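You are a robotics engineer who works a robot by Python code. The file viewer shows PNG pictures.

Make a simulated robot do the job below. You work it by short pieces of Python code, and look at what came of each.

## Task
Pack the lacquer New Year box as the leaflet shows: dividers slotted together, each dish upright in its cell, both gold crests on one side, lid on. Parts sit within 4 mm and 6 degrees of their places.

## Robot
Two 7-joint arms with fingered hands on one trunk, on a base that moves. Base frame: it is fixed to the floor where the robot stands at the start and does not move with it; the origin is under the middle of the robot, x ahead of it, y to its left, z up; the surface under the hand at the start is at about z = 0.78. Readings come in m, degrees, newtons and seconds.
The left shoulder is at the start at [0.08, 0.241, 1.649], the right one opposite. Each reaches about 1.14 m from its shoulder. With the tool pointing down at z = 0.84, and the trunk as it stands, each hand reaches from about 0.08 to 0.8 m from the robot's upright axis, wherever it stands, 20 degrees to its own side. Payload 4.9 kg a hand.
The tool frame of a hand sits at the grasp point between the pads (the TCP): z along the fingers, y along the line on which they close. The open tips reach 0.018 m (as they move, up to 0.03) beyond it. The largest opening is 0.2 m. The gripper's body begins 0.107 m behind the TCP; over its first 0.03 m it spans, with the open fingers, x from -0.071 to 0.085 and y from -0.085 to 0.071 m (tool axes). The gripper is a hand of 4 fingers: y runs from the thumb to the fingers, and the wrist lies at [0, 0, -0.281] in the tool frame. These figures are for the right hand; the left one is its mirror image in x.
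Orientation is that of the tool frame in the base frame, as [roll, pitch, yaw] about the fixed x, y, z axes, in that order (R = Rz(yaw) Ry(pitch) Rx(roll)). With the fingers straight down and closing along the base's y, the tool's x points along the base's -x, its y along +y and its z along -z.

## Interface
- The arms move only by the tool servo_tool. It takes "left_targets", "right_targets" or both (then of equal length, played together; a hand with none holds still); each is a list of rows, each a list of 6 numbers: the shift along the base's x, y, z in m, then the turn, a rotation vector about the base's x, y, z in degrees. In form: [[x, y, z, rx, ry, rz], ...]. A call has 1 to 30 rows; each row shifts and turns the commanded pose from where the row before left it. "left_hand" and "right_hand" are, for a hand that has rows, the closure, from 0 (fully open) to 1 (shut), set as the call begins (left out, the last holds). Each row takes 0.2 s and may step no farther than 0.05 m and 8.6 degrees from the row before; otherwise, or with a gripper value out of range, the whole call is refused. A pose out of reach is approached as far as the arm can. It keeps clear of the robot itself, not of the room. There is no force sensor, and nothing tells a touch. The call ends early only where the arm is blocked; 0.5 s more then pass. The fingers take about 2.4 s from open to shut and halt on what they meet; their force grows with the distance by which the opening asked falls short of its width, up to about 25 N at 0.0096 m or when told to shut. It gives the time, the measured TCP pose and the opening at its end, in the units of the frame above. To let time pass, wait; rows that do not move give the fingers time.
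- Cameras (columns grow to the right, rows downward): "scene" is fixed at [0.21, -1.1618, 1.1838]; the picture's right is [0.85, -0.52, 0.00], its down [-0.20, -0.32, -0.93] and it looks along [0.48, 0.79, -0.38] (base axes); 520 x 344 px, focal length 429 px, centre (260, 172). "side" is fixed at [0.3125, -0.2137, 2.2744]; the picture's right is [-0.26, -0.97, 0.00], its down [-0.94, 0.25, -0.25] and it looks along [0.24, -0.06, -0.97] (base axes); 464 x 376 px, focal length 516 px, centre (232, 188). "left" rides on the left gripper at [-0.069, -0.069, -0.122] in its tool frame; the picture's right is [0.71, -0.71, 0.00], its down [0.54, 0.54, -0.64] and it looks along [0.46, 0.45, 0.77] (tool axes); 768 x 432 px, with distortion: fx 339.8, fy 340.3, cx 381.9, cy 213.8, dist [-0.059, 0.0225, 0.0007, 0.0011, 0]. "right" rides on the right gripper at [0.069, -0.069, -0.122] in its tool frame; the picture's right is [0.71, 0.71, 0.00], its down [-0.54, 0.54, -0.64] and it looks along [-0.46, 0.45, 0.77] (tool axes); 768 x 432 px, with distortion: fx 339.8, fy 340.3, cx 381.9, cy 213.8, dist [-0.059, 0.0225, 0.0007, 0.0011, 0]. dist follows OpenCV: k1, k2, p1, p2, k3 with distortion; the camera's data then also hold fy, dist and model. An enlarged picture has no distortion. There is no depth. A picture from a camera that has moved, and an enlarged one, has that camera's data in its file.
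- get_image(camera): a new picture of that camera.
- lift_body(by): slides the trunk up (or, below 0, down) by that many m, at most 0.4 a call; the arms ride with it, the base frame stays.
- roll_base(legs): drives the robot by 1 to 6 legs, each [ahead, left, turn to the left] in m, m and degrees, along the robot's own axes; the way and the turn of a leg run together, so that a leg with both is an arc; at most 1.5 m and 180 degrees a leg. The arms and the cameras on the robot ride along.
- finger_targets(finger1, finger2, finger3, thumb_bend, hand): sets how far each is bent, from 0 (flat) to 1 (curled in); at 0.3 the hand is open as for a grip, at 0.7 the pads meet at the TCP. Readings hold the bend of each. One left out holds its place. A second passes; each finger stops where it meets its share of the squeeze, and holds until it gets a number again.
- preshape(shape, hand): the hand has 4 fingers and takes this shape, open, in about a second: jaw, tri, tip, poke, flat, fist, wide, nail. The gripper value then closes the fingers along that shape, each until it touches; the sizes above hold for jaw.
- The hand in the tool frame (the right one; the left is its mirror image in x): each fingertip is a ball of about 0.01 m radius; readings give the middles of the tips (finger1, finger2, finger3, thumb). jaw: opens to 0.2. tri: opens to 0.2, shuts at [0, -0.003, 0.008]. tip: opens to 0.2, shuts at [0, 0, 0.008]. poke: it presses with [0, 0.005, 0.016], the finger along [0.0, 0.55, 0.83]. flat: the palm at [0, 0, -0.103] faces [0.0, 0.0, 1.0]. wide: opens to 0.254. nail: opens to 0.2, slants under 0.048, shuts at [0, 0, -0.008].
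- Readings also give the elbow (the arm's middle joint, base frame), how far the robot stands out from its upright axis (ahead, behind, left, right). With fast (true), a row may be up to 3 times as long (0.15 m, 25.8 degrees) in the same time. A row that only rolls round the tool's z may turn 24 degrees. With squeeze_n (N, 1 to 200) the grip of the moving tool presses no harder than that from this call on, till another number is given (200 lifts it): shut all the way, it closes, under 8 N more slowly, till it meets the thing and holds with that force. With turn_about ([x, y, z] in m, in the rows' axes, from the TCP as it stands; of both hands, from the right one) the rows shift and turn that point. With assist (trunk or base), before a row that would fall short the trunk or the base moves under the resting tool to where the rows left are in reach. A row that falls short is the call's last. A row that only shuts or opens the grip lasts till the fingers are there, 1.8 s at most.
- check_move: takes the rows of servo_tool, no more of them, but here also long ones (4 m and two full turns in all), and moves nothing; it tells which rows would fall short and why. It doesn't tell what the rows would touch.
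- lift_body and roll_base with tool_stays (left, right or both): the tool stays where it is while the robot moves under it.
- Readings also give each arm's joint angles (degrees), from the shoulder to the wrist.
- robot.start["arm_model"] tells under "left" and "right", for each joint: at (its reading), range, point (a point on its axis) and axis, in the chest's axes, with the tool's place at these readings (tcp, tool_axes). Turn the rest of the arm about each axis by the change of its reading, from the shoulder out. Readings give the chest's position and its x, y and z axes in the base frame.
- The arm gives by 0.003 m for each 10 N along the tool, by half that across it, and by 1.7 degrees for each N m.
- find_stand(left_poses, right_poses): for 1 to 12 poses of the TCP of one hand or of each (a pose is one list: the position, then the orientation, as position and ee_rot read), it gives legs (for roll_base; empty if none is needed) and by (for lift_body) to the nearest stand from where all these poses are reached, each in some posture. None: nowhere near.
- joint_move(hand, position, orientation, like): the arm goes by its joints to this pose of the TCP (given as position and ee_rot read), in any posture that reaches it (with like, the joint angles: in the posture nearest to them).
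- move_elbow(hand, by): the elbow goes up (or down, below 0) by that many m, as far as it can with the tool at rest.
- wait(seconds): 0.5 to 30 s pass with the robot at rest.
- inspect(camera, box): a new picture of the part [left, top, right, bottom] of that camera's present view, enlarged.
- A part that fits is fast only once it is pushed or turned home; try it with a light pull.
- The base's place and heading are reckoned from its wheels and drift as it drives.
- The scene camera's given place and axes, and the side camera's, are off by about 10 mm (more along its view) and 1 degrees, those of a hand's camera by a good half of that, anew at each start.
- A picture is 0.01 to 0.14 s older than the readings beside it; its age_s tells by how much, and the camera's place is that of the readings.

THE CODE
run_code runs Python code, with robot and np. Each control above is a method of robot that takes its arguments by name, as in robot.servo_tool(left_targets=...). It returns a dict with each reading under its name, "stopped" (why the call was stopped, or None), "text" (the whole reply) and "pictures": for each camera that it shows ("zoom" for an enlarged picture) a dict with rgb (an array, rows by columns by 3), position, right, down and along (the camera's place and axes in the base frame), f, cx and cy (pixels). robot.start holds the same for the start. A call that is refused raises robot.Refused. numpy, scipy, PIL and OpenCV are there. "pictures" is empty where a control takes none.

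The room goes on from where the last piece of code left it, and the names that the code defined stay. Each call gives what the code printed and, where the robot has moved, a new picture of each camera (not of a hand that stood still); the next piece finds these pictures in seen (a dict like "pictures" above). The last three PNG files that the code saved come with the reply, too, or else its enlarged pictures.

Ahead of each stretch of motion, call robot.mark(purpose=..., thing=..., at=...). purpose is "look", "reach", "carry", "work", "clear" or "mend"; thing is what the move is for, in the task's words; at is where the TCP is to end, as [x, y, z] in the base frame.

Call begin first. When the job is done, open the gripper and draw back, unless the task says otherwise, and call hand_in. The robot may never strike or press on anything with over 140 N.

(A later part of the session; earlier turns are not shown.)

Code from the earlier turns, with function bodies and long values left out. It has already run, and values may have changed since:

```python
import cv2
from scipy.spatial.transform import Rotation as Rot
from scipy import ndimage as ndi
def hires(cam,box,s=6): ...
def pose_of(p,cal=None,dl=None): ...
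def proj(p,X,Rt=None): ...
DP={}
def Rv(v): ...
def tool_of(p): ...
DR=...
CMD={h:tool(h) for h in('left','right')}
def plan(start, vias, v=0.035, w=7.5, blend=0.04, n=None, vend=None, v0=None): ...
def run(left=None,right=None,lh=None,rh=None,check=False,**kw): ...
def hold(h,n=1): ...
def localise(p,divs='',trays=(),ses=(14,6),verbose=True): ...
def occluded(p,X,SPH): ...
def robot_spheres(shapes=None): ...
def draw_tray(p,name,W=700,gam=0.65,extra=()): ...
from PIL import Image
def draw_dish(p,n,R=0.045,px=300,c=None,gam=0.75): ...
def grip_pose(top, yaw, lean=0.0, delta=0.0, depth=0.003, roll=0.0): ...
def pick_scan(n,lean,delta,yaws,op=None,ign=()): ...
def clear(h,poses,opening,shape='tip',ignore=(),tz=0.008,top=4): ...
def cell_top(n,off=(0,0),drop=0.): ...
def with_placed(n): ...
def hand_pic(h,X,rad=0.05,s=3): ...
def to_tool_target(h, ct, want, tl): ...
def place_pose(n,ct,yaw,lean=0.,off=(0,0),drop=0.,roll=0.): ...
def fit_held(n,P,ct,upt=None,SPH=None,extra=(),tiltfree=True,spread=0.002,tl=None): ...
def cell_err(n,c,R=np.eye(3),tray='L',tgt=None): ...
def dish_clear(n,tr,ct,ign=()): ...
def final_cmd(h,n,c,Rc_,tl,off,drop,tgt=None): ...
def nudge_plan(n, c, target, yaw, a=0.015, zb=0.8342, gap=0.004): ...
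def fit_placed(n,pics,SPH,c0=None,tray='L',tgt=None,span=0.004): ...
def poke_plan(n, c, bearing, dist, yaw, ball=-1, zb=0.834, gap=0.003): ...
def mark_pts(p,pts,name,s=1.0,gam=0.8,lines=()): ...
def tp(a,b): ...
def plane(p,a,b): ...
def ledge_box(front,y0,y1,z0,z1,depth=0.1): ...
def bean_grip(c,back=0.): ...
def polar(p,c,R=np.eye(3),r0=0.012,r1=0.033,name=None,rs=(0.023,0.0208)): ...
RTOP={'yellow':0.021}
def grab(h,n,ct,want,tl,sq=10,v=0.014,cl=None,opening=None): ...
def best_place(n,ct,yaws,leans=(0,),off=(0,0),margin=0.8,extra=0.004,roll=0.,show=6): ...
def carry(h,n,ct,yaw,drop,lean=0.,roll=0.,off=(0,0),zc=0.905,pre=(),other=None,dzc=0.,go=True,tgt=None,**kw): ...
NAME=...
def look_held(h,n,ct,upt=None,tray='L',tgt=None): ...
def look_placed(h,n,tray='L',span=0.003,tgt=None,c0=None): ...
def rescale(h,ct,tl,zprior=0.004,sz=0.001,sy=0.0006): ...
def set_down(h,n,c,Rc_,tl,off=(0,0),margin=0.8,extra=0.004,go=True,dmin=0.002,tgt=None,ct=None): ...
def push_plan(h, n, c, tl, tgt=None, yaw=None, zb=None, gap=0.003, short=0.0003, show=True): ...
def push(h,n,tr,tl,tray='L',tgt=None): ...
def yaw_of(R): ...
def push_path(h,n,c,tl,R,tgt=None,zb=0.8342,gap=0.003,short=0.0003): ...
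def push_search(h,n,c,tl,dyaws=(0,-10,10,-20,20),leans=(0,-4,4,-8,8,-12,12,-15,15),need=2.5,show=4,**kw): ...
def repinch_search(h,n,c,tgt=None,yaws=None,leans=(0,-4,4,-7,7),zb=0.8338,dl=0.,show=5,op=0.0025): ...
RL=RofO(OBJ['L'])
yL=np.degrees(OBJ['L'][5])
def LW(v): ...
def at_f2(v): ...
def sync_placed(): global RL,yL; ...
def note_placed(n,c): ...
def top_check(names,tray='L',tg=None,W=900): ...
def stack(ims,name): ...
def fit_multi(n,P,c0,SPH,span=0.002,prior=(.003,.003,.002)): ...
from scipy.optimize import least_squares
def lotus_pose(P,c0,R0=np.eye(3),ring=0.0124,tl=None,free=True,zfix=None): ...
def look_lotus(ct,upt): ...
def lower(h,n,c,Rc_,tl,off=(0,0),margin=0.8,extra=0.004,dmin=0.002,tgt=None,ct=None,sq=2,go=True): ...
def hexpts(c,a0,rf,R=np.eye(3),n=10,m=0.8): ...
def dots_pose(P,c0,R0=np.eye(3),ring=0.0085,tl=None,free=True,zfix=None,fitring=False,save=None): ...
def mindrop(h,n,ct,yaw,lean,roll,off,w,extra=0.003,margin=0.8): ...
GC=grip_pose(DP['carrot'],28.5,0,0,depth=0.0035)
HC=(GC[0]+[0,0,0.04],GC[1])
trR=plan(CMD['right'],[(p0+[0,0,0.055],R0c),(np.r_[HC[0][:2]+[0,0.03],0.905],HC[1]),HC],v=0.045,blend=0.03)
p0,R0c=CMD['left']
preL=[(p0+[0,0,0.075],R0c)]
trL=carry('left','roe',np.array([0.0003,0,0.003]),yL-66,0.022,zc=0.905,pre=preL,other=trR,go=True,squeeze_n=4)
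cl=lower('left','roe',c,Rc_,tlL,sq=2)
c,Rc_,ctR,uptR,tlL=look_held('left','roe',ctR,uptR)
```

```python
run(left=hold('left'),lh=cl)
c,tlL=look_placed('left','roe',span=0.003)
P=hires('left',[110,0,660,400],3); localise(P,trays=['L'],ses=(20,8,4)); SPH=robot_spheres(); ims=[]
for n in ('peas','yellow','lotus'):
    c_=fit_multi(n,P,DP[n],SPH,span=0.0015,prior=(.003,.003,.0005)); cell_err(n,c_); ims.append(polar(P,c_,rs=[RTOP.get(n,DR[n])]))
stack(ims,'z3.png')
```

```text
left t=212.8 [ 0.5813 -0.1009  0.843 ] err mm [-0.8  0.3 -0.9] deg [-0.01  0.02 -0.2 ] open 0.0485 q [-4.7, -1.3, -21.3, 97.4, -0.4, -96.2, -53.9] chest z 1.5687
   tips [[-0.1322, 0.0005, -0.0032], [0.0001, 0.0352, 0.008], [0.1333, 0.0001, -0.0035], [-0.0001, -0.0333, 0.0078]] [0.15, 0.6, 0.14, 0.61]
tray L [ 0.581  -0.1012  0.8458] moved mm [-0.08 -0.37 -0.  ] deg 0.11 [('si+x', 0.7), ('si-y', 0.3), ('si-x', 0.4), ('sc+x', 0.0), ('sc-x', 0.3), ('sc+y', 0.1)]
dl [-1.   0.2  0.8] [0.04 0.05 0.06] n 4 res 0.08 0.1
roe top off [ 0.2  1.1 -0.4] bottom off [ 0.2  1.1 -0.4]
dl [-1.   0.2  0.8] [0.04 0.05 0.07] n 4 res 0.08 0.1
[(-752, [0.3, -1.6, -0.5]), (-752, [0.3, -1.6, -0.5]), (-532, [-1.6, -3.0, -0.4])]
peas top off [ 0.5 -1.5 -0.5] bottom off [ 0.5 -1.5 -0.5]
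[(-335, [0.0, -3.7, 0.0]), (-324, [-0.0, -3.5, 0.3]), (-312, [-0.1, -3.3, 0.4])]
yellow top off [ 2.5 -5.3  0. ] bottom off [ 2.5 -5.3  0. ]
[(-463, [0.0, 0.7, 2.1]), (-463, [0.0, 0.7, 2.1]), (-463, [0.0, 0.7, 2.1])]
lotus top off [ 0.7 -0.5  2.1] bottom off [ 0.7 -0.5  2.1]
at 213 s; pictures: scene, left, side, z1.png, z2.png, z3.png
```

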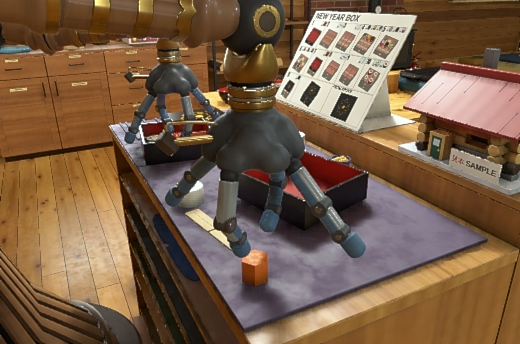

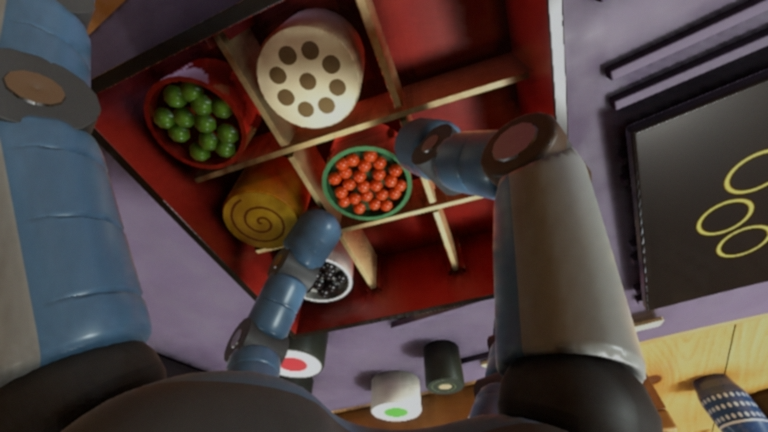

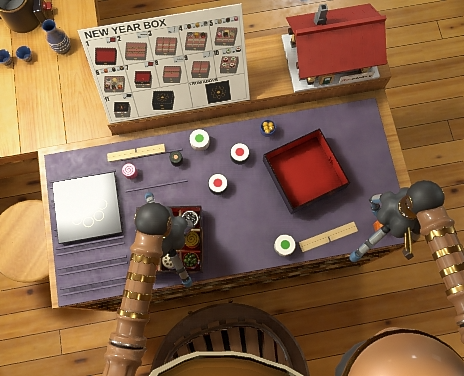

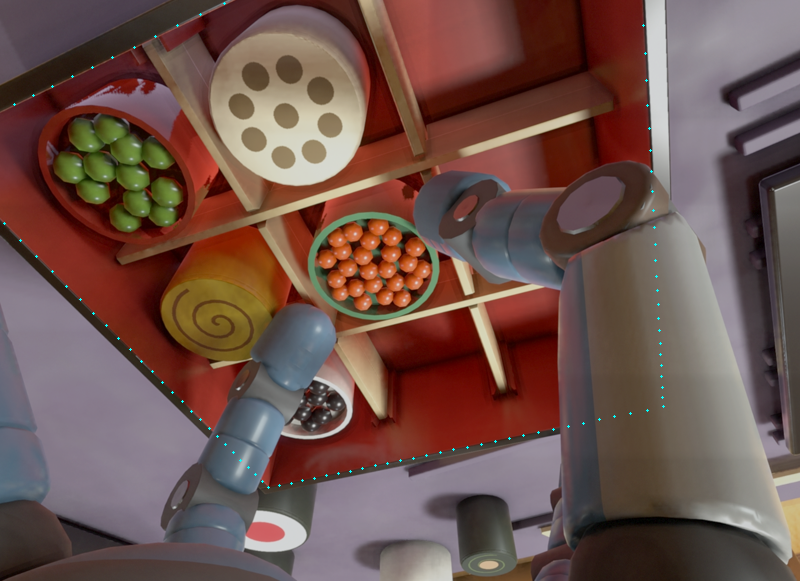

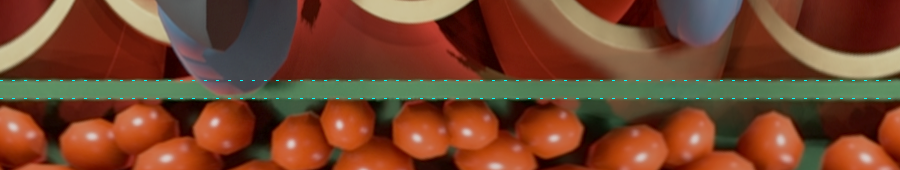

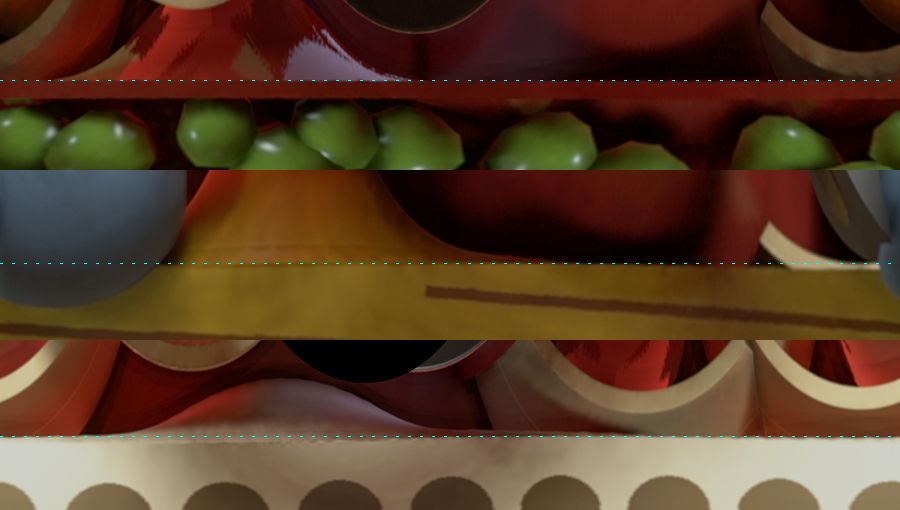

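```python
note_placed('roe',c)
def carrot_pose(P,c0,R0=np.eye(3),ring=0.00867,tl=None,free=True,zfix=None,save=None):
    s=0.0001; g=np.arange(-0.0165,0.0165,s); X=c0+(g[None,:,None]*R0[:,0]+g[:,None,None]*R0[:,1])
    uv=proj(P,X.reshape(-1,3)).reshape(len(g),len(g),2).astype(np.float32)-.5
    im=cv2.remap(P['rgb'],uv[...,0],uv[...,1],cv2.INTER_CUBIC).astype(float); b=ndi.gaussian_filter((im[...,1]+5)/(im[...,0]+5),2)
    rr=np.hypot(*np.meshgrid(g,g)); v=b[rr<0.014]; lo,hi=np.percentile(v,20),np.percentile(v,80); m=(b>(lo+hi)/2)&(b<hi+0.12)
    lab,nl=ndi.label(ndi.binary_erosion(m,iterations=8)); pts=[]
    for k in range(1,nl+1):
        ys,xs=np.nonzero(lab==k); A=len(xs)*(s*1000)**2
        if 25<A<42: pts.append([g[0]+xs.mean()*s,g[0]+ys.mean()*s])
    if save: Image.fromarray(np.hstack([im.astype(np.uint8),np.repeat((lab>0)[...,None]*255,3,2).astype(np.uint8)])).save(save)
    pts=np.array(pts); U=proj(P,c0+pts@R0[:,:2].T); q=pts-(pts.mean(0) if len(pts)==6 else 0); ang=np.arctan2(q[:,1],q[:,0])
    a0=np.angle(np.exp(6j*ang).mean())/6; k=np.round((ang-a0)/(np.pi/3))
    def f(d):
        R=Rv([d[3],d[4],0])@R0; a=a0+d[5]+k*np.pi/3; M=np.c_[np.cos(a),np.sin(a),0*a]*ring
        e=(proj(P,c0+d[:3]*1e-3+M@R.T)-U).ravel()
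        return np.r_[e/0.3,d[3:5]/(10 if free else 0.01),(c0[2]+d[2]*1e-3-zfix)/0.0003 if zfix else 0]
    r=least_squares(f,np.zeros(6)); d=r.x; c=c0+d[:3]*1e-3; R=Rv([d[3],d[4],0])@R0; nn=R@[np.cos(a0+d[5]),np.sin(a0+d[5]),0]; ya=np.degrees(np.arctan2(nn[1],nn[0]))%60
    print('dots',len(pts),'rms px',round(np.sqrt((r.fun[:-3]**2).mean())*.3,2),'moved',d[:5].round(1),'flat normal',round(ya,1),'vs tray',round((ya-yL+30)%60-30,1),*(('in tool',((c-tl[0])@tl[1]*1000).round(1),'up',(R[:,2]@tl[1]).round(3)) if tl else ()))
    return c,R,ya
P=hand_pic('right',DP['carrot'],0.06,4); tl=tool_of(P)
cC,_,ya=carrot_pose(P,DP['carrot'],tl=tl,free=False,save='z1.png'); cC,_,ya=carrot_pose(P,cC,tl=tl,free=False,save='z1.png'); print(cC)
print(pick_scan('pink',0,0,range(-90,61,10)))
o=best_place('pink',np.array([0,0,0.0035]),[yL-90+a for a in (-35,-30,-25,-20,-15,-10,10,15,20,25,30,35)],leans=(0,),show=8)
```

```text
dots 6 rms px 0.36 moved [ 0.7 -0.8 -0.6  0.   0. ] flat normal 28.4 vs tray -18.1 in tool [ 1.5  0.3 46.2] up [-0.003  0.002 -1.   ]
dots 6 rms px 0.36 moved [-0.  0.  0.  0.  0.] flat normal 28.4 vs tray -18.1 in tool [ 1.5  0.3 46.2] up [-0.003  0.002 -1.   ]
[ 0.463  -0.7042  0.8234]
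[(-90, -15.2, 'ledge'), (-80, -10.9, 'ledge'), (-70, -10.9, 'L'), (-60, 4.6, 'L'), (-50, 10.0, 'div_e'), (-40, 7.9, 'div_e'), (-30, 6.7, 'div_e'), (-20, 6.2, 'div_e'), (-10, 1.1, 'kelp'), (0, -1.0, 'kelp'), (10, 0.9, 'kelp'), (20, 7.0, 'div_e'), (30, 8.3, 'div_e'), (40, 10.6, 'div_e'), (50, 10.0, 'ledge'), (60, -2.4, 'ledge')]
(13, np.float64(-128.6), 0, [('L', 0.8, 'f3', 0), ('beans', 2.0, 'f1', 0)], [('L', 1.9, 'f3', 0)])
(13, np.float64(-83.6), 0, [('beans', 0.8, 'f1', 0), ('in1', 3.6, 'f3', 0)], [('peas', -0.0, 'f2', 0)])
(13, np.float64(-78.6), 0, [('L', 0.8, 'f1', 0), ('beans', 2.2, 'f1', 0)], [('peas', -0.0, 'f2', 0)])
(14, np.float64(-123.6), 0, [('beans', 1.4, 'f1', 0), ('L', 4.0, 'f3', 0)], [('beans', 3.3, 'f1', 0)])
(15, np.float64(-88.6), 0, [('beans', 1.5, 'f1', 0), ('L', 3.1, 'f2', 0)], [('peas', 3.3, 'f2', 0)])
(15, np.float64(-118.6), 0, [('beans', 1.3, 'f1', 0), ('L', 3.1, 'f2', 0)], [('beans', 3.1, 'f1', 0)])
(15, np.float64(-93.6), 0, [('beans', 0.9, 'f1', 0), ('L', 1.5, 'f2', 0)], [('lotus', 2.0, 'f2', 0)])
(15, np.float64(-113.6), 0, [('beans', 0.8, 'f1', 0), ('L', 1.5, 'f2', 0)], [('lotus', 2.0, 'f2', 0)])
at 213 s; pictures: z1.png
```

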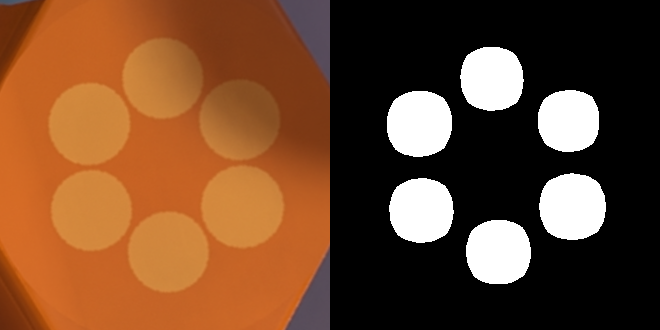

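```python
DP['carrot']=np.r_[cC[:2],0.824]
ctC=(cC-tl[0])@tl[1]; wantC=np.array([0,0,0.0050])
tgC=to_tool_target('right',ctC,wantC,tl)
p0,R0c=CMD['left']; GP=grip_pose(DP['pink'],-50,0,0,depth=0.0035); HP=(GP[0]+[0,0,0.04],GP[1])
trL=plan(CMD['left'],[(p0+[0,0,0.05],R0c),(HP[0]+[-0.02,-0.005,0.022],HP[1]),HP],v=0.04,blend=0.025)
trR=plan(CMD['right'],[tgC],v=0.012,vend=0.002)
print(len(trL),len(trR),clear('left',trL,0.05,'tip',ignore=('roe',)),clear('left',trL,0.05,'tipin',ignore=('roe',)))
robot.mark(purpose='reach',thing=NAME['pink'],at=GP[0].tolist())
run(left=trL,right=trR,lh=0.75)
SPH=robot_spheres()
PC=hand_pic('right',DP['carrot'],0.06,4); tlC=tool_of(PC)
cC,_,ya=carrot_pose(PC,tlC[0]+tlC[1]@wantC,tl=tlC,free=False); cC,_,ya=carrot_pose(PC,cC,tl=tlC,free=False); ctC=(cC-tlC[0])@tlC[1]
P=hand_pic('left',DP['pink'],0.06,4); tlL=tool_of(P)
c=fit_multi('pink',P,DP['pink'],SPH,prior=(.003,.003,.0007)); ctP=(c-tlL[0])@tlL[1]; print(ctP*1000)
draw_dish(P,'pink',c=c,px=500,R=0.055).save('z1.png'); polar(P,c,rs=[DR['pink']],r0=0.004).save('z2.png')
top_check(['peas','yellow','beans','lotus','roe'])
```

```text
11 5 [('yellow', 9.4, 'f1', 0), ('in1', 12.4, 'f3', 0), ('in2', 12.4, 'f1', 0), ('in4', 15.5, 'f1', 0)] [('L', 2.7, 'f2', 0), ('yellow', 9.4, 'f1', 0), ('in1', 12.4, 'f3', 0), ('in2', 12.4, 'f1', 0)]
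left t=215.3 [ 0.8165 -0.0315  0.8671] err mm [ 0.5  1.3 -1.4] deg [ 0.02  0.28 -0.14] open 0.0486 q [-3.3, 26.6, -13.9, 64.6, 6.2, -90.6, -34.4] chest z 1.5677
   tips [[-0.1466, 0.0002, -0.0131], [0.0001, 0.0352, 0.008], [0.1432, -0.0002, -0.01], [-0.0004, -0.0339, 0.0082]] [0.0, 0.6, 0.0, 0.6]
right t=215.3 [ 0.4627 -0.7032  0.8309] err mm [ 0.7 -1.2  3.6] deg [-0.22 -0.23  0.14] open 0.0488 q [-60.3, -44.2, 61.6, 98.7, 38.7, -76.9, -31.3] chest z 1.5677
   tips [[0.146, 0.0004, -0.0139], [0.0005, 0.034, 0.0078], [-0.1439, 0.0001, -0.0108], [-0.0006, -0.0348, 0.0077]] [0.0, 0.6, 0.0, 0.6]
dots 6 rms px 0.16 moved [-0.4  0.1 -0.5  0.  -0. ] flat normal 28.4 vs tray -18.0 in tool [ 0.3 -0.3  5.5] up [-0.005  0.002 -1.   ]
dots 6 rms px 0.16 moved [ 0. -0. -0.  0. -0.] flat normal 28.4 vs tray -18.0 in tool [ 0.3 -0.3  5.5] up [-0.005  0.002 -1.   ]
[(-321, [3.7, 0.7, -2.1]), (-313, [3.6, 0.7, -2.1]), (-304, [3.6, 0.7, -2.1])]
[ 2.2214  2.6208 45.2119]
tray L [ 0.5811 -0.1008  0.8458] moved mm [0.11 0.32 0.02] deg -0.04 [('si+x', 0.6), ('si-y', 1.1), ('si-x', 0.6), ('si+y', 0.6), ('sc+x', 0.2), ('sc-y', 1.2), ('sc-x', 0.1), ('sc+y', 0.3)]
peas top off [ 0.4 -0.6 -0. ] bottom off [ 0.4 -0.6 -0. ]
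yellow top off [ 1.1 -2.6  0. ] bottom off [ 1.1 -2.6  0. ]
beans top off [-0.   0.9 -0. ] bottom off [-0.   0.9 -0. ]
lotus top off [ 1.3 -0.9  0. ] bottom off [ 1.3 -0.9  0. ]
roe top off [-0.   1.5 -0. ] bottom off [-0.   1.5 -0. ]
at 215 s; pictures: scene, right, left, side, z1.png, z2.png, z3.png
```

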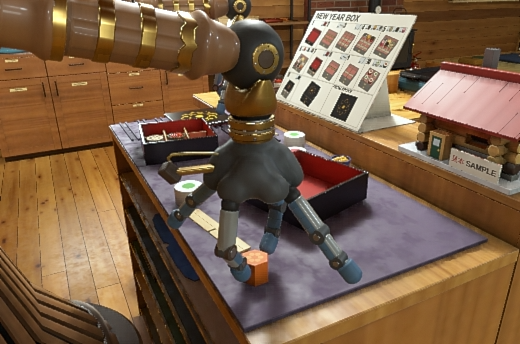

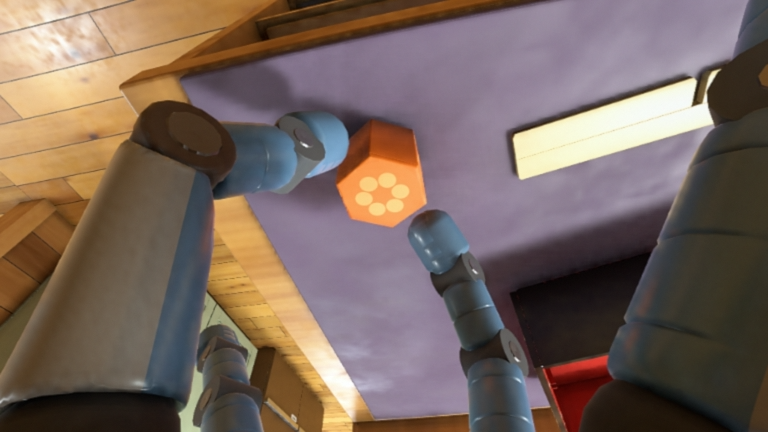

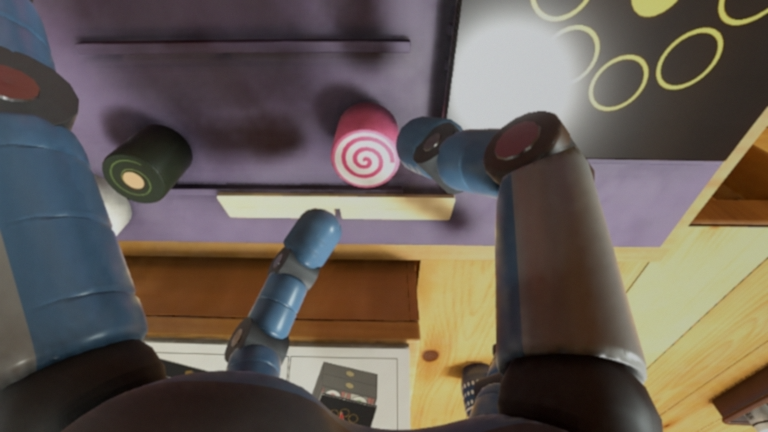

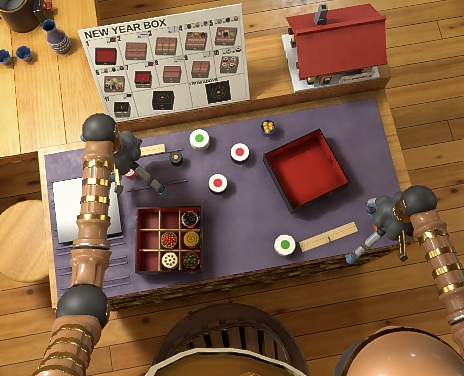

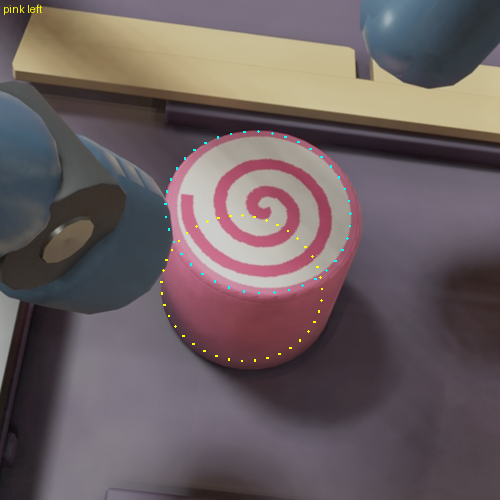

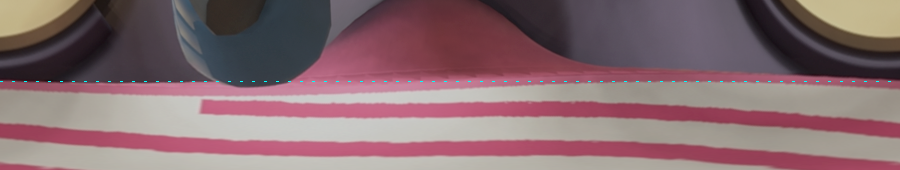

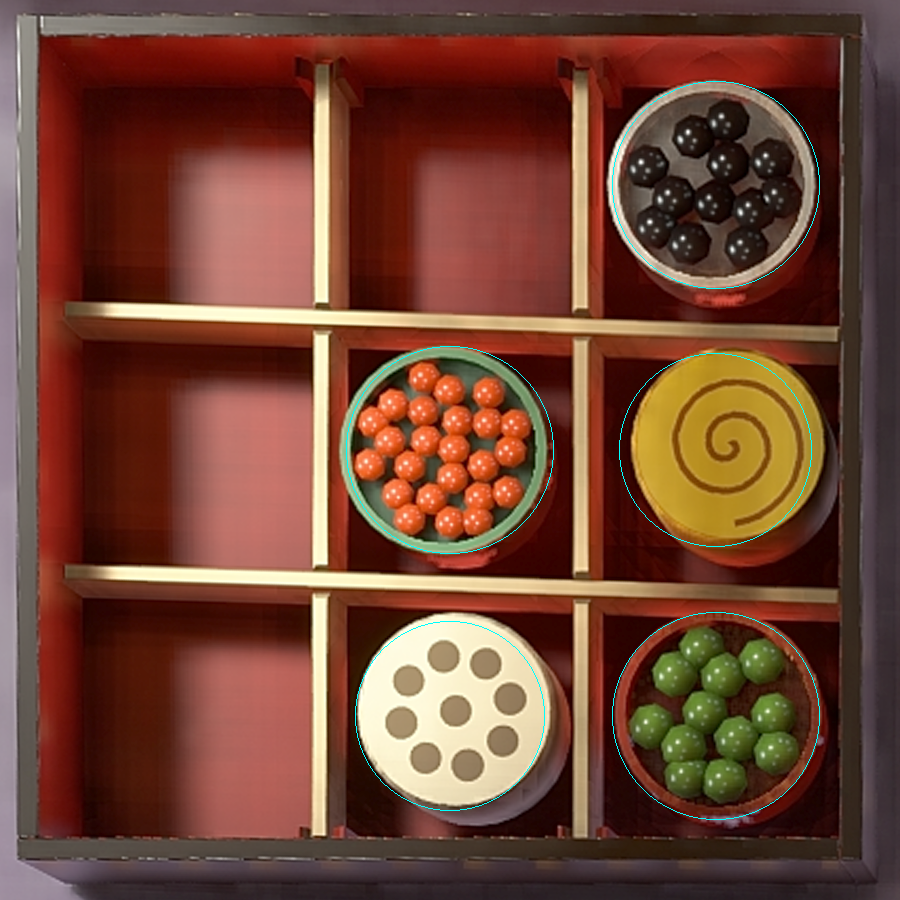

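```python
DR['pink']=0.020; ims=[]
for r in (0.0168,0.0172,0.0176):
    RTOP['pink']=r; c_=fit_multi('pink',P,np.array([0.8185,-0.0345,0.8245]),SPH,span=0.001,prior=(.003,.003,.002)); print(r,c_.round(4),((c_-tlL[0])@tlL[1]*1000).round(1)); ims.append(polar(P,c_,rs=[r,0.02],r0=0.004))
stack(ims,'z1.png')
```

```text
[(-336, [-0.9, 2.0, 4.2]), (-336, [-0.9, 2.0, 4.3]), (-336, [-0.9, 2.0, 4.3])]
0.0168 [ 0.8176 -0.0325  0.8287] [ 0.3  1.6 38.4]
[(-338, [1.4, 1.5, 0.4]), (-338, [1.4, 1.5, 0.4]), (-338, [1.4, 1.5, 0.4])]
0.0172 [ 0.8199 -0.033   0.8249] [ 1.8  3.5 42.2]
[(-336, [3.6, 1.0, -3.4]), (-336, [3.6, 1.0, -3.4]), (-336, [3.6, 1.0, -3.4])]
0.0176 [ 0.8221 -0.0335  0.8211] [ 3.2  5.3 46. ]
at 215 s; pictures: z1.png
```

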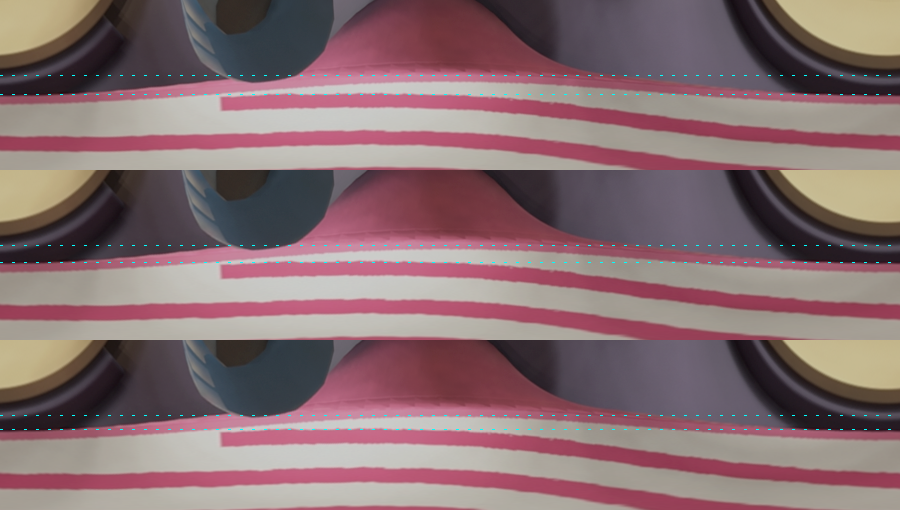

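```python
def disc_pose(P,c0,feat,r,R0=np.eye(3),tl=None,free=False,zfix=None,lim=0.004,SPH=None,save=None,fitr=False):
    # outermost falling edge of feat along rays, between r-lim and r+lim
    a=np.linspace(0,2*np.pi,120,endpoint=False); rr=np.arange(r-lim,r+lim,0.00005); U_=np.c_[np.cos(a),np.sin(a),0*a]
    X=c0+(rr[None,:,None]*U_[:,None,:])@R0.T; uv=proj(P,X.reshape(-1,3)).reshape(len(a),len(rr),2).astype(np.float32)-.5
    im=cv2.remap(P['rgb'],uv[...,0],uv[...,1],cv2.INTER_CUBIC).astype(float); b=ndi.gaussian_filter1d(feat(im),2,axis=1)
    th=(np.percentile(b,10)+np.percentile(b,90))/2; pts=[]
    for i in range(len(a)):
        k=np.nonzero((b[i,:-1]>th)&(b[i,1:]<=th))[0]
        if len(k): pts.append(X[i,k[-1]])
    pts=np.array(pts)
    if SPH is not None: pts=pts[~occluded(P,pts+[0,0,0.004],SPH)]
    t=pose_of(P)[1]; D=pts-t
    def f(d):
        R=Rv([d[3],d[4],0])@R0; c=c0+d[:3]*1e-3; Y=t+D*(((c-t)@R[:,2])/(D@R[:,2]))[:,None]
        return np.r_[(np.linalg.norm(Y-c,axis=1)-r-d[5]*1e-3)/0.0001,d[3:5]/(5 if free else 0.01),(c[2]-zfix)/0.0001 if zfix else 0,0 if fitr else d[5]*1e3]
    s=least_squares(f,np.zeros(6),loss='cauchy',f_scale=3); s=least_squares(f,s.x,loss='cauchy',f_scale=1); d=s.x; c=c0+d[:3]*1e-3; R=Rv([d[3],d[4],0])@R0
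    print('disc',len(pts),'inl',int((abs(s.fun[:-4])<2).sum()),'moved',d[:5].round(1),'r',round(r*1000+d[5],2),*(('in tool',((c-tl[0])@tl[1]*1000).round(1),'up',(R[:,2]@tl[1]).round(3)) if tl else ()))
    return c,R
fpink=lambda im:(im[...,1]+5)/(im[...,0]+5)
c=np.array([0.8175,-0.0335,0.8245])
for _ in range(2): c,_R=disc_pose(P,c,fpink,0.0172,tl=tlL,zfix=0.8245,fitr=True,SPH=SPH,lim=0.003)
polar(P,c,rs=[0.0172,0.02],r0=0.004).save('z1.png'); print(c)
```

```text
disc 109 inl 109 moved [ 0.6  0.6  0.  -0.   0. ] r 17.58 in tool [ 0.4  2.3 42.6] up [-0.004 -0.003 -1.   ]
disc 109 inl 109 moved [-0. -0. -0. -0.  0.] r 17.58 in tool [ 0.4  2.3 42.6] up [-0.004 -0.003 -1.   ]
[ 0.8181 -0.0329  0.8245]
at 215 s; pictures: z1.png
```

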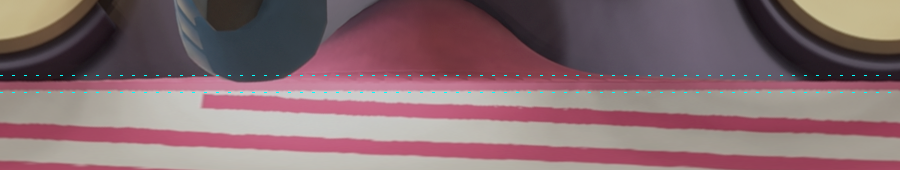

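```python
RTOP['pink']=0.0176; DP['pink']=np.r_[c[:2],0.824]
ctP=(c-tlL[0])@tlL[1]; wantP=np.array([0.0005,0,0.0050])
tg=to_tool_target('left',ctP,wantP,tlL); trL=plan(CMD['left'],[tg],v=0.014,vend=0.002); print(clear('left',trL,0.049,'tip',ignore=('pink',)))
run(left=trL)
SPH=robot_spheres(); P=hand_pic('left',DP['pink'],0.06,4); tlL=tool_of(P); c=tlL[0]+tlL[1]@wantP
for _ in range(2): c,_R=disc_pose(P,c,fpink,0.0176,tl=tlL,SPH=SPH,lim=0.003)
ctP=(c-tlL[0])@tlL[1]
if np.abs(ctP-wantP).max()<0.0013:
    run(left=hold('left'),right=hold('right'),lh=1-(0.040-0.014)/0.2,rh=1-(0.037-0.014)/0.2,squeeze_n=8)
    SPH=robot_spheres(); P=hand_pic('left',DP['pink'],0.06,4); tlL=tool_of(P); c=tlL[0]+tlL[1]@ctP
    for _ in range(2): c,Rc_=disc_pose(P,c,fpink,0.0176,tl=tlL,SPH=SPH,lim=0.003,free=True)
    ctP=(c-tlL[0])@tlL[1]; uptP=Rc_[:,2]@tlL[1]
    PC=hand_pic('right',DP['carrot'],0.06,4); tlC=tool_of(PC)
    cC,RC,ya=carrot_pose(PC,tlC[0]+tlC[1]@ctC,tl=tlC); ctC=(cC-tlC[0])@tlC[1]; uptC=RC[:,2]@tlC[1]
polar(P,c,rs=[0.0176,0.02],r0=0.004).save('z1.png')
```

```text
[('div_e', 10.9, 'f1', 3), ('lid', 14.9, 'f3', 3), ('mat', 24.1, 'f1', 3), ('L', 24.5, 'f2', 2)]
left t=216.4 [ 0.8152 -0.0346  0.8295] err mm [-2.  -0.  -1.3] deg [ 0.2   0.26 -0.25] open 0.0486 q [-4.0, 27.6, -13.9, 57.9, 6.4, -84.9, -34.4] chest z 1.5677
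   tips [[-0.1466, 0.0002, -0.0131], [0.0001, 0.0352, 0.008], [0.1432, -0.0002, -0.01], [-0.0004, -0.0339, 0.0082]] [0.0, 0.6, 0.0, 0.6]
disc 120 inl 117 moved [ 0.8 -0.  -0.5 -0.   0. ] r 17.6 in tool [1.1 0.6 5.5] up [-0.001 -0.006 -1.   ]
disc 120 inl 117 moved [ 0. -0. -0. -0.  0.] r 17.6 in tool [1.2 0.6 5.6] up [-0.001 -0.006 -1.   ]
left t=217.5 [ 0.8167 -0.0338  0.8314] err mm [-0.5  0.8  0.5] deg [ 0.1   0.25 -0.24] open 0.0371 q [-3.9, 27.5, -13.9, 57.9, 6.4, -84.8, -34.4] chest z 1.5676
   tips [[-0.1318, 0.0003, -0.0022], [-0.0001, 0.0288, 0.0078], [0.1327, -0.0001, -0.0033], [0.0003, -0.0268, 0.0065]] [0.15, 0.63, 0.15, 0.62]
right t=217.5 [ 0.4629 -0.7031  0.8306] err mm [ 0.9 -1.1  3.2] deg [-0.2  -0.23  0.15] open 0.0419 q [-60.3, -44.2, 61.6, 98.7, 38.7, -76.9, -31.3] chest z 1.5676
   tips [[0.1345, 0.0, -0.0034], [0.0, 0.03, 0.0074], [-0.1319, -0.0003, -0.0023], [0.0005, -0.029, 0.0085]] [0.13, 0.62, 0.14, 0.62]
disc 120 inl 119 moved [-0.4 -0.1  1.  -0.3  0.2] r 17.6 in tool [0.8 0.4 4.5] up [ 0.004 -0.005 -1.   ]
disc 120 inl 119 moved [ 0.   0.  -0.  -0.3  0.2] r 17.6 in tool [0.8 0.4 4.6] up [ 0.004 -0.005 -1.   ]
dots 6 rms px 0.13 moved [ 0.3  0.4  1.3  0.4 -0.6] flat normal 28.1 vs tray -18.3 in tool [0.6 0.1 4.2] up [-0.006 -0.012 -1.   ]
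at 218 s; pictures: scene, right, left, side, z1.png
```

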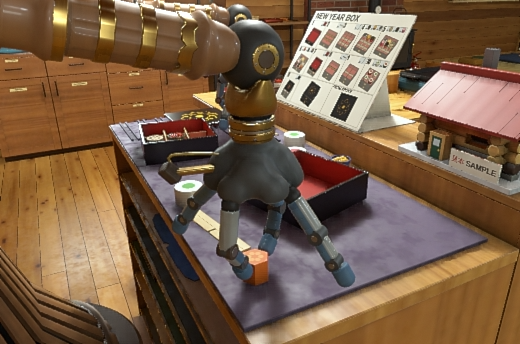

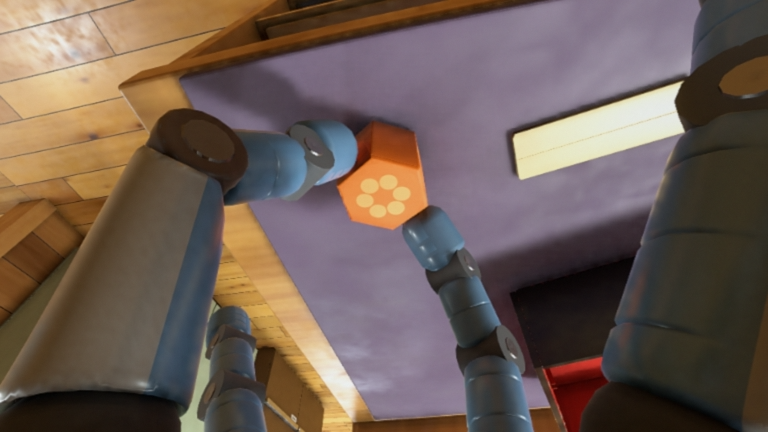

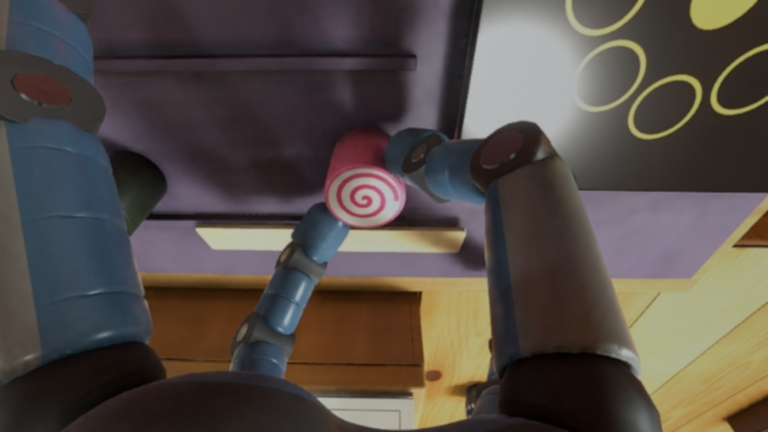

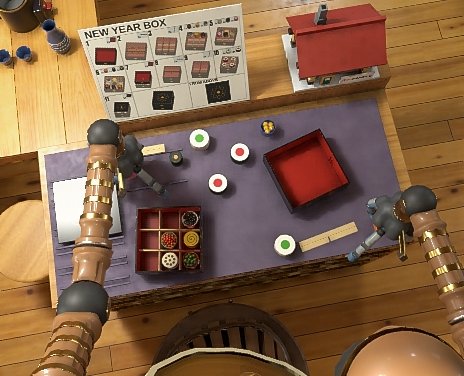

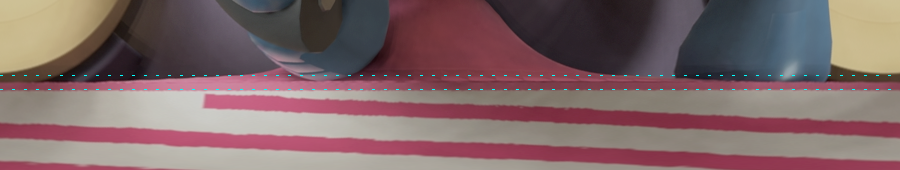

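```python
A=hires('right',[290,100,480,280],5); Image.fromarray(A['rgb']).resize((950,900)).save('z1.png')
B=hires('scene',[222,235,292,295],6); Image.fromarray(B['rgb']).resize((840,720)).save('z2.png')
```

```text
at 218 s; pictures: z1.png, z2.png
```

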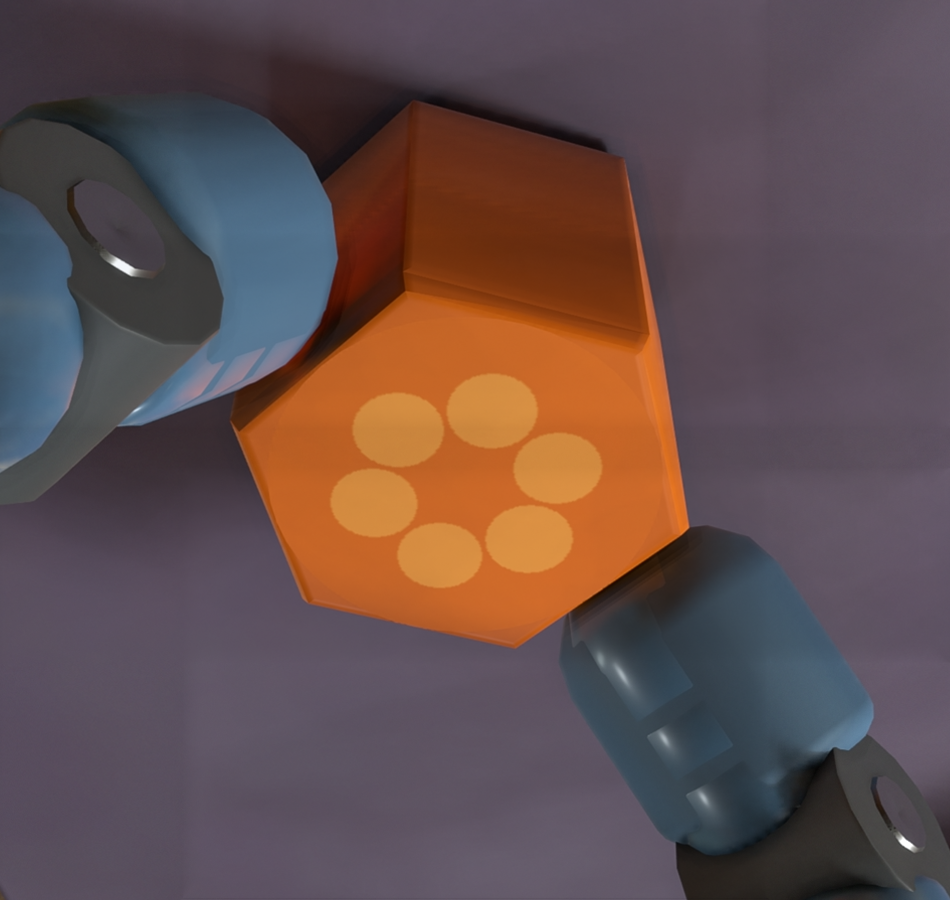

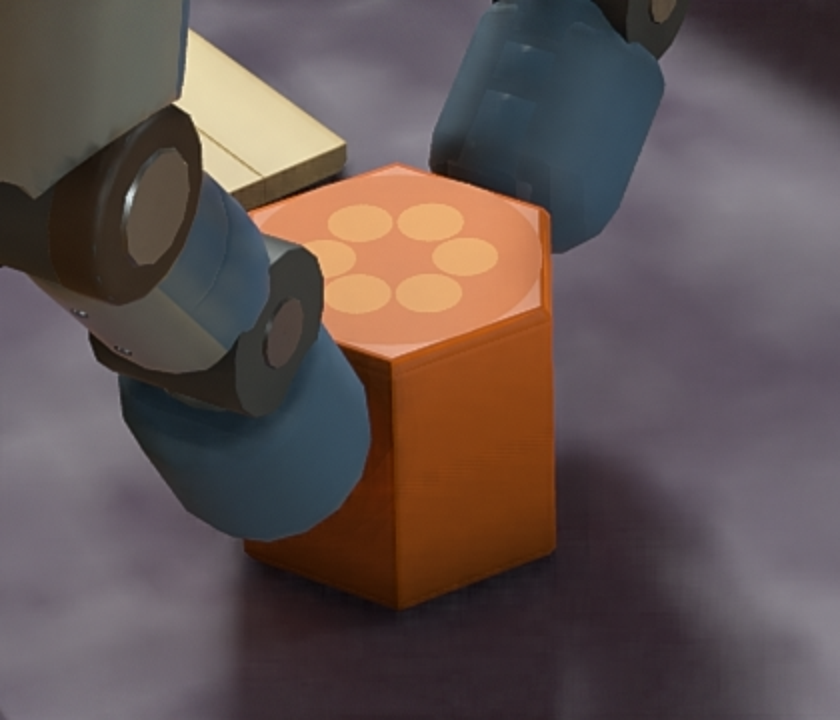

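```python
def look_disc(h,n,feat,ct,upt,tray='L',tgt=None,lim=0.003):
    P=hires(h,[110,0,660,400],3); SPH=robot_spheres(); tl=localise(P,trays=[tray],ses=(20,8,4))
    c=tl[0]+tl[1]@ct; R0=Rot.from_rotvec(np.cross([0,0,1.],tl[1]@upt)).as_matrix()
    for _ in range(2): c,R0=disc_pose(P,c,feat,RTOP[n],R0,tl=tl,SPH=SPH,lim=lim,free=True)
    cell_err(n,c,R0,tray,tgt); draw_tray(P,tray,W=800).save('z1.png'); polar(P,c,R0,rs=[RTOP[n],DR[n]],r0=0.004).save('z2.png')
    return c,R0,(c-tl[0])@tl[1],R0[:,2]@tl[1],tl
o=best_place('pink',ctP,[yL-90+a for a in (18,20,22,24,26)],leans=(0,),show=5)
p0,R0c=CMD['left']
trL=carry('left','pink',ctP,yL-68,0.023,zc=0.905,pre=[(p0+[0,0,0.072],R0c)],go=True,squeeze_n=4)
c,Rc_,ctP,uptP,tlL=look_disc('left','pink',fpink,ctP,uptP)
lower('left','pink',c,Rc_,tlL,go=False)
```

```text
(12, np.float64(-79.6), 0, [('beans', 1.2, 'f1', 0), ('L', 2.0, 'f1', 0)], [('peas', 0.1, 'f2', 0)])
(12, np.float64(-77.6), 0, [('L', 0.8, 'f1', 0), ('beans', 1.8, 'f1', 0)], [('peas', 0.1, 'f2', 0)])
(13, np.float64(-81.6), 0, [('beans', 1.4, 'f1', 0), ('L', 3.4, 'f1', 0)], [('peas', 1.1, 'f2', 0)])
(13, np.float64(-83.6), 0, [('beans', 1.0, 'f1', 0), ('L', 4.5, 'f2', 0)], [('peas', 1.1, 'f2', 0)])
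(14, np.float64(-85.6), 0, [('beans', 1.5, 'f1', 0), ('L', 4.0, 'f2', 0)], [('peas', 2.1, 'f2', 0)])
11 [('L', 8.0, 'f1', 10), ('peas', 11.1, 'f2', 10), ('beans', 11.8, 'f1', 10), ('in1', 14.8, 'f3', 10)] [(7.8, 'in1', 9), (7.8, 'in2', 10), (8.1, 'in4', 9)]
hands 430.8
left t=220.2 [ 0.6371 -0.1145  0.8555] err mm [-0.4 -0.1 -0.8] deg [ 0.18 -0.06  0.12] open 0.037 q [-5.0, 6.3, -22.3, 91.1, 2.4, -96.7, -54.1] chest z 1.5679
   tips [[-0.1262, -0.0005, 0.0006], [0.0011, 0.0283, 0.0076], [0.1258, 0.0001, 0.001], [0.0008, -0.0283, 0.009]] [0.19, 0.63, 0.19, 0.63]
dl [-1.9  0.8  0.2] [-0.03  0.01 -0.01] n 3 res 0.1 0.2
disc 120 inl 120 moved [-0.1  0.  -0.1 -0.3 -1. ] r 17.6 in tool [0.7 0.3 4.6] up [-0.013 -0.013 -1.   ]
disc 120 inl 120 moved [-0.1  0.1  0.1  0.   0. ] r 17.6 in tool [0.7 0.3 4.5] up [-0.013 -0.013 -1.   ]
pink top off [-2.6  0.1 22.5] bottom off [-2.  -0.  22.5]
drop 13.0 [('beans', 1.3, 'f1', 0), ('L', 3.4, 'f1', 0)] [('peas', 0.8, 'f2', 0), ('beans', 3.1, 'f1', 0)] move [ 2.2 -0.6 -9.5]
at 220 s; pictures: scene, left, side, z1.png, z2.png
```

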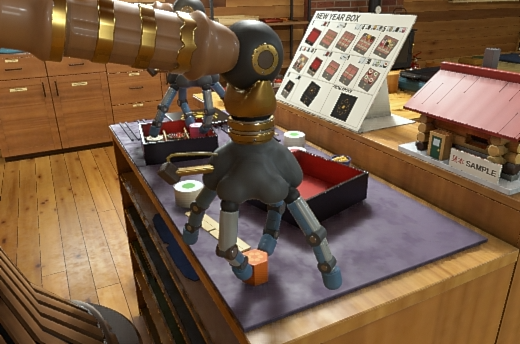

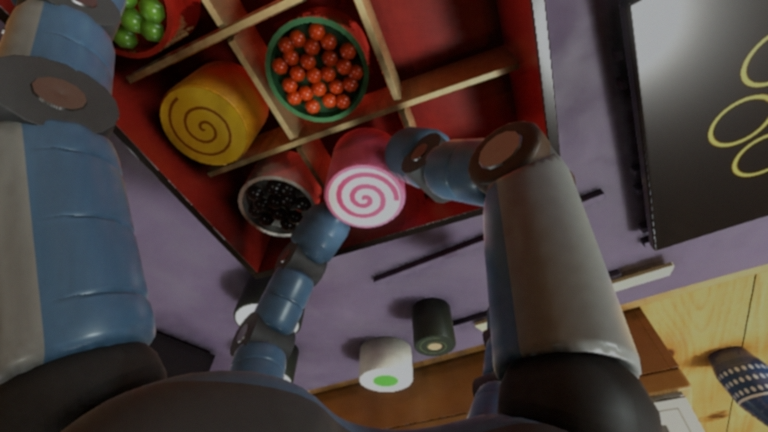

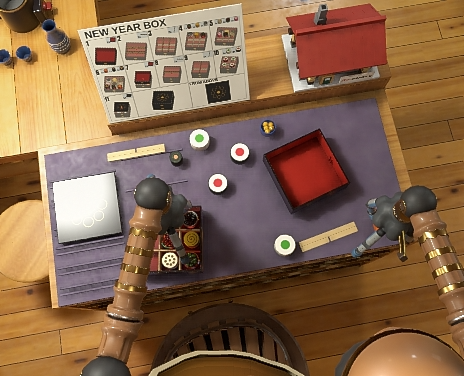

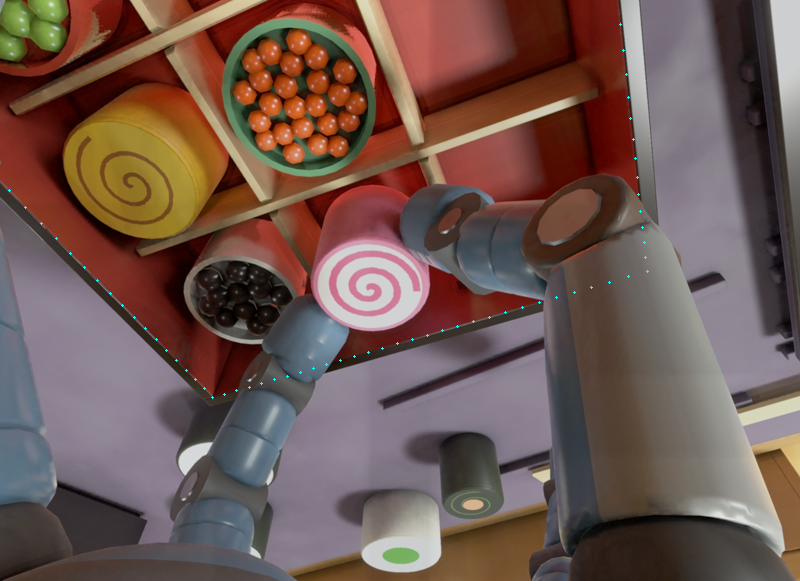

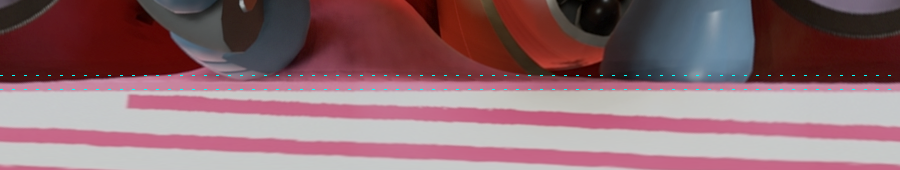

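```python
cl=lower('left','pink',c,Rc_,tlL,off=(-0.0005,-0.0005),sq=2)
c,Rc_,ctP,uptP,tlL=look_disc('left','pink',fpink,ctP,uptP)
e=((c-cell_top('pink'))@RL); tdeg=np.degrees(np.arccos(Rc_[2,2])); print(e*1000,tdeg)
if np.linalg.norm(e[:2])<0.002 and tdeg<2.5:
    run(left=hold('left'),lh=cl)
    P=hires('left',[110,0,660,400],3); SPH=robot_spheres(); tlL=localise(P,trays=['L'],ses=(20,8,4)); c=cell_top('pink')
    for lim in (0.006,0.003,0.003): c,Rc_=disc_pose(P,c,fpink,RTOP['pink'],tl=tlL,SPH=SPH,lim=lim)
    cell_err('pink',c); draw_tray(P,'L',W=800).save('z1.png'); polar(P,c,rs=[RTOP['pink'],0.02],r0=0.004).save('z2.png')
```

```text
drop 13.0 [('beans', 0.9, 'f1', 0), ('L', 3.9, 'f1', 0)] [('peas', 0.8, 'f2', 0), ('beans', 2.7, 'f1', 0)] move [ 1.6 -1.  -9.5]
left t=221.1 [ 0.6375 -0.117   0.8471] err mm [-1.6 -1.6  0.3] deg [ 0.04 -0.04  0.07] open 0.0373 q [-5.2, 6.5, -22.3, 89.5, 2.5, -95.4, -53.9] chest z 1.5679
   tips [[-0.1335, 0.0001, -0.0032], [0.0, 0.0293, 0.008], [0.1333, -0.0004, -0.0028], [0.0008, -0.0283, 0.009]] [0.14, 0.62, 0.15, 0.62]
dl [-0.6  2.  -0.4] [ 0.01 -0.    0.02] n 3 res 0.07 0.1
disc 117 inl 112 moved [-0.4  0.1  0.2  0.7 -0. ] r 17.6 in tool [0.3 0.1 4.3] up [-0.015 -0.001 -1.   ]
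disc 116 inl 112 moved [ 0.  -0.  -0.1  0.   0.1] r 17.6 in tool [0.3 0.1 4.3] up [-0.014 -0.    -1.   ]
pink top off [-1.  -0.6 13.6] bottom off [-0.5 -0.4 13.6]
[-1.0257 -0.5984 13.5789] 0.8690720566080707
left t=222.4 [ 0.6376 -0.1169  0.8473] err mm [-1.5 -1.5  0.4] deg [ 0.02 -0.07  0.07] open 0.0426 q [-5.2, 6.5, -22.3, 89.6, 2.5, -95.4, -53.9] chest z 1.5679
   tips [[-0.1439, 0.0003, -0.0117], [-0.0004, 0.032, 0.0091], [0.1461, -0.0003, -0.013], [0.0007, -0.031, 0.0082]] [0.0, 0.61, 0.0, 0.61]
dl [-0.8  1.9 -0.4] [0.05 0.01 0.04] n 3 res 0.07 0.2
disc 103 inl 81 moved [-2.2  0.5  4.   0.  -0. ] r 17.6 in tool [-0.5 -0.8 14.1] up [ 0.001 -0.001 -1.   ]
disc 105 inl 93 moved [ 0.6 -0.5 -1.1  0.  -0. ] r 17.6 in tool [-0.  -0.1 15.2] up [ 0.001 -0.001 -1.   ]
disc 105 inl 104 moved [ 0.3 -0.3 -0.6  0.  -0. ] r 17.6 in tool [ 0.2  0.2 15.8] up [ 0.001 -0.001 -1.   ]
pink top off [-1.2 -0.6  2.3] bottom off [-1.2 -0.6  2.3]
at 222 s; pictures: scene, left, side, z1.png, z2.png
```

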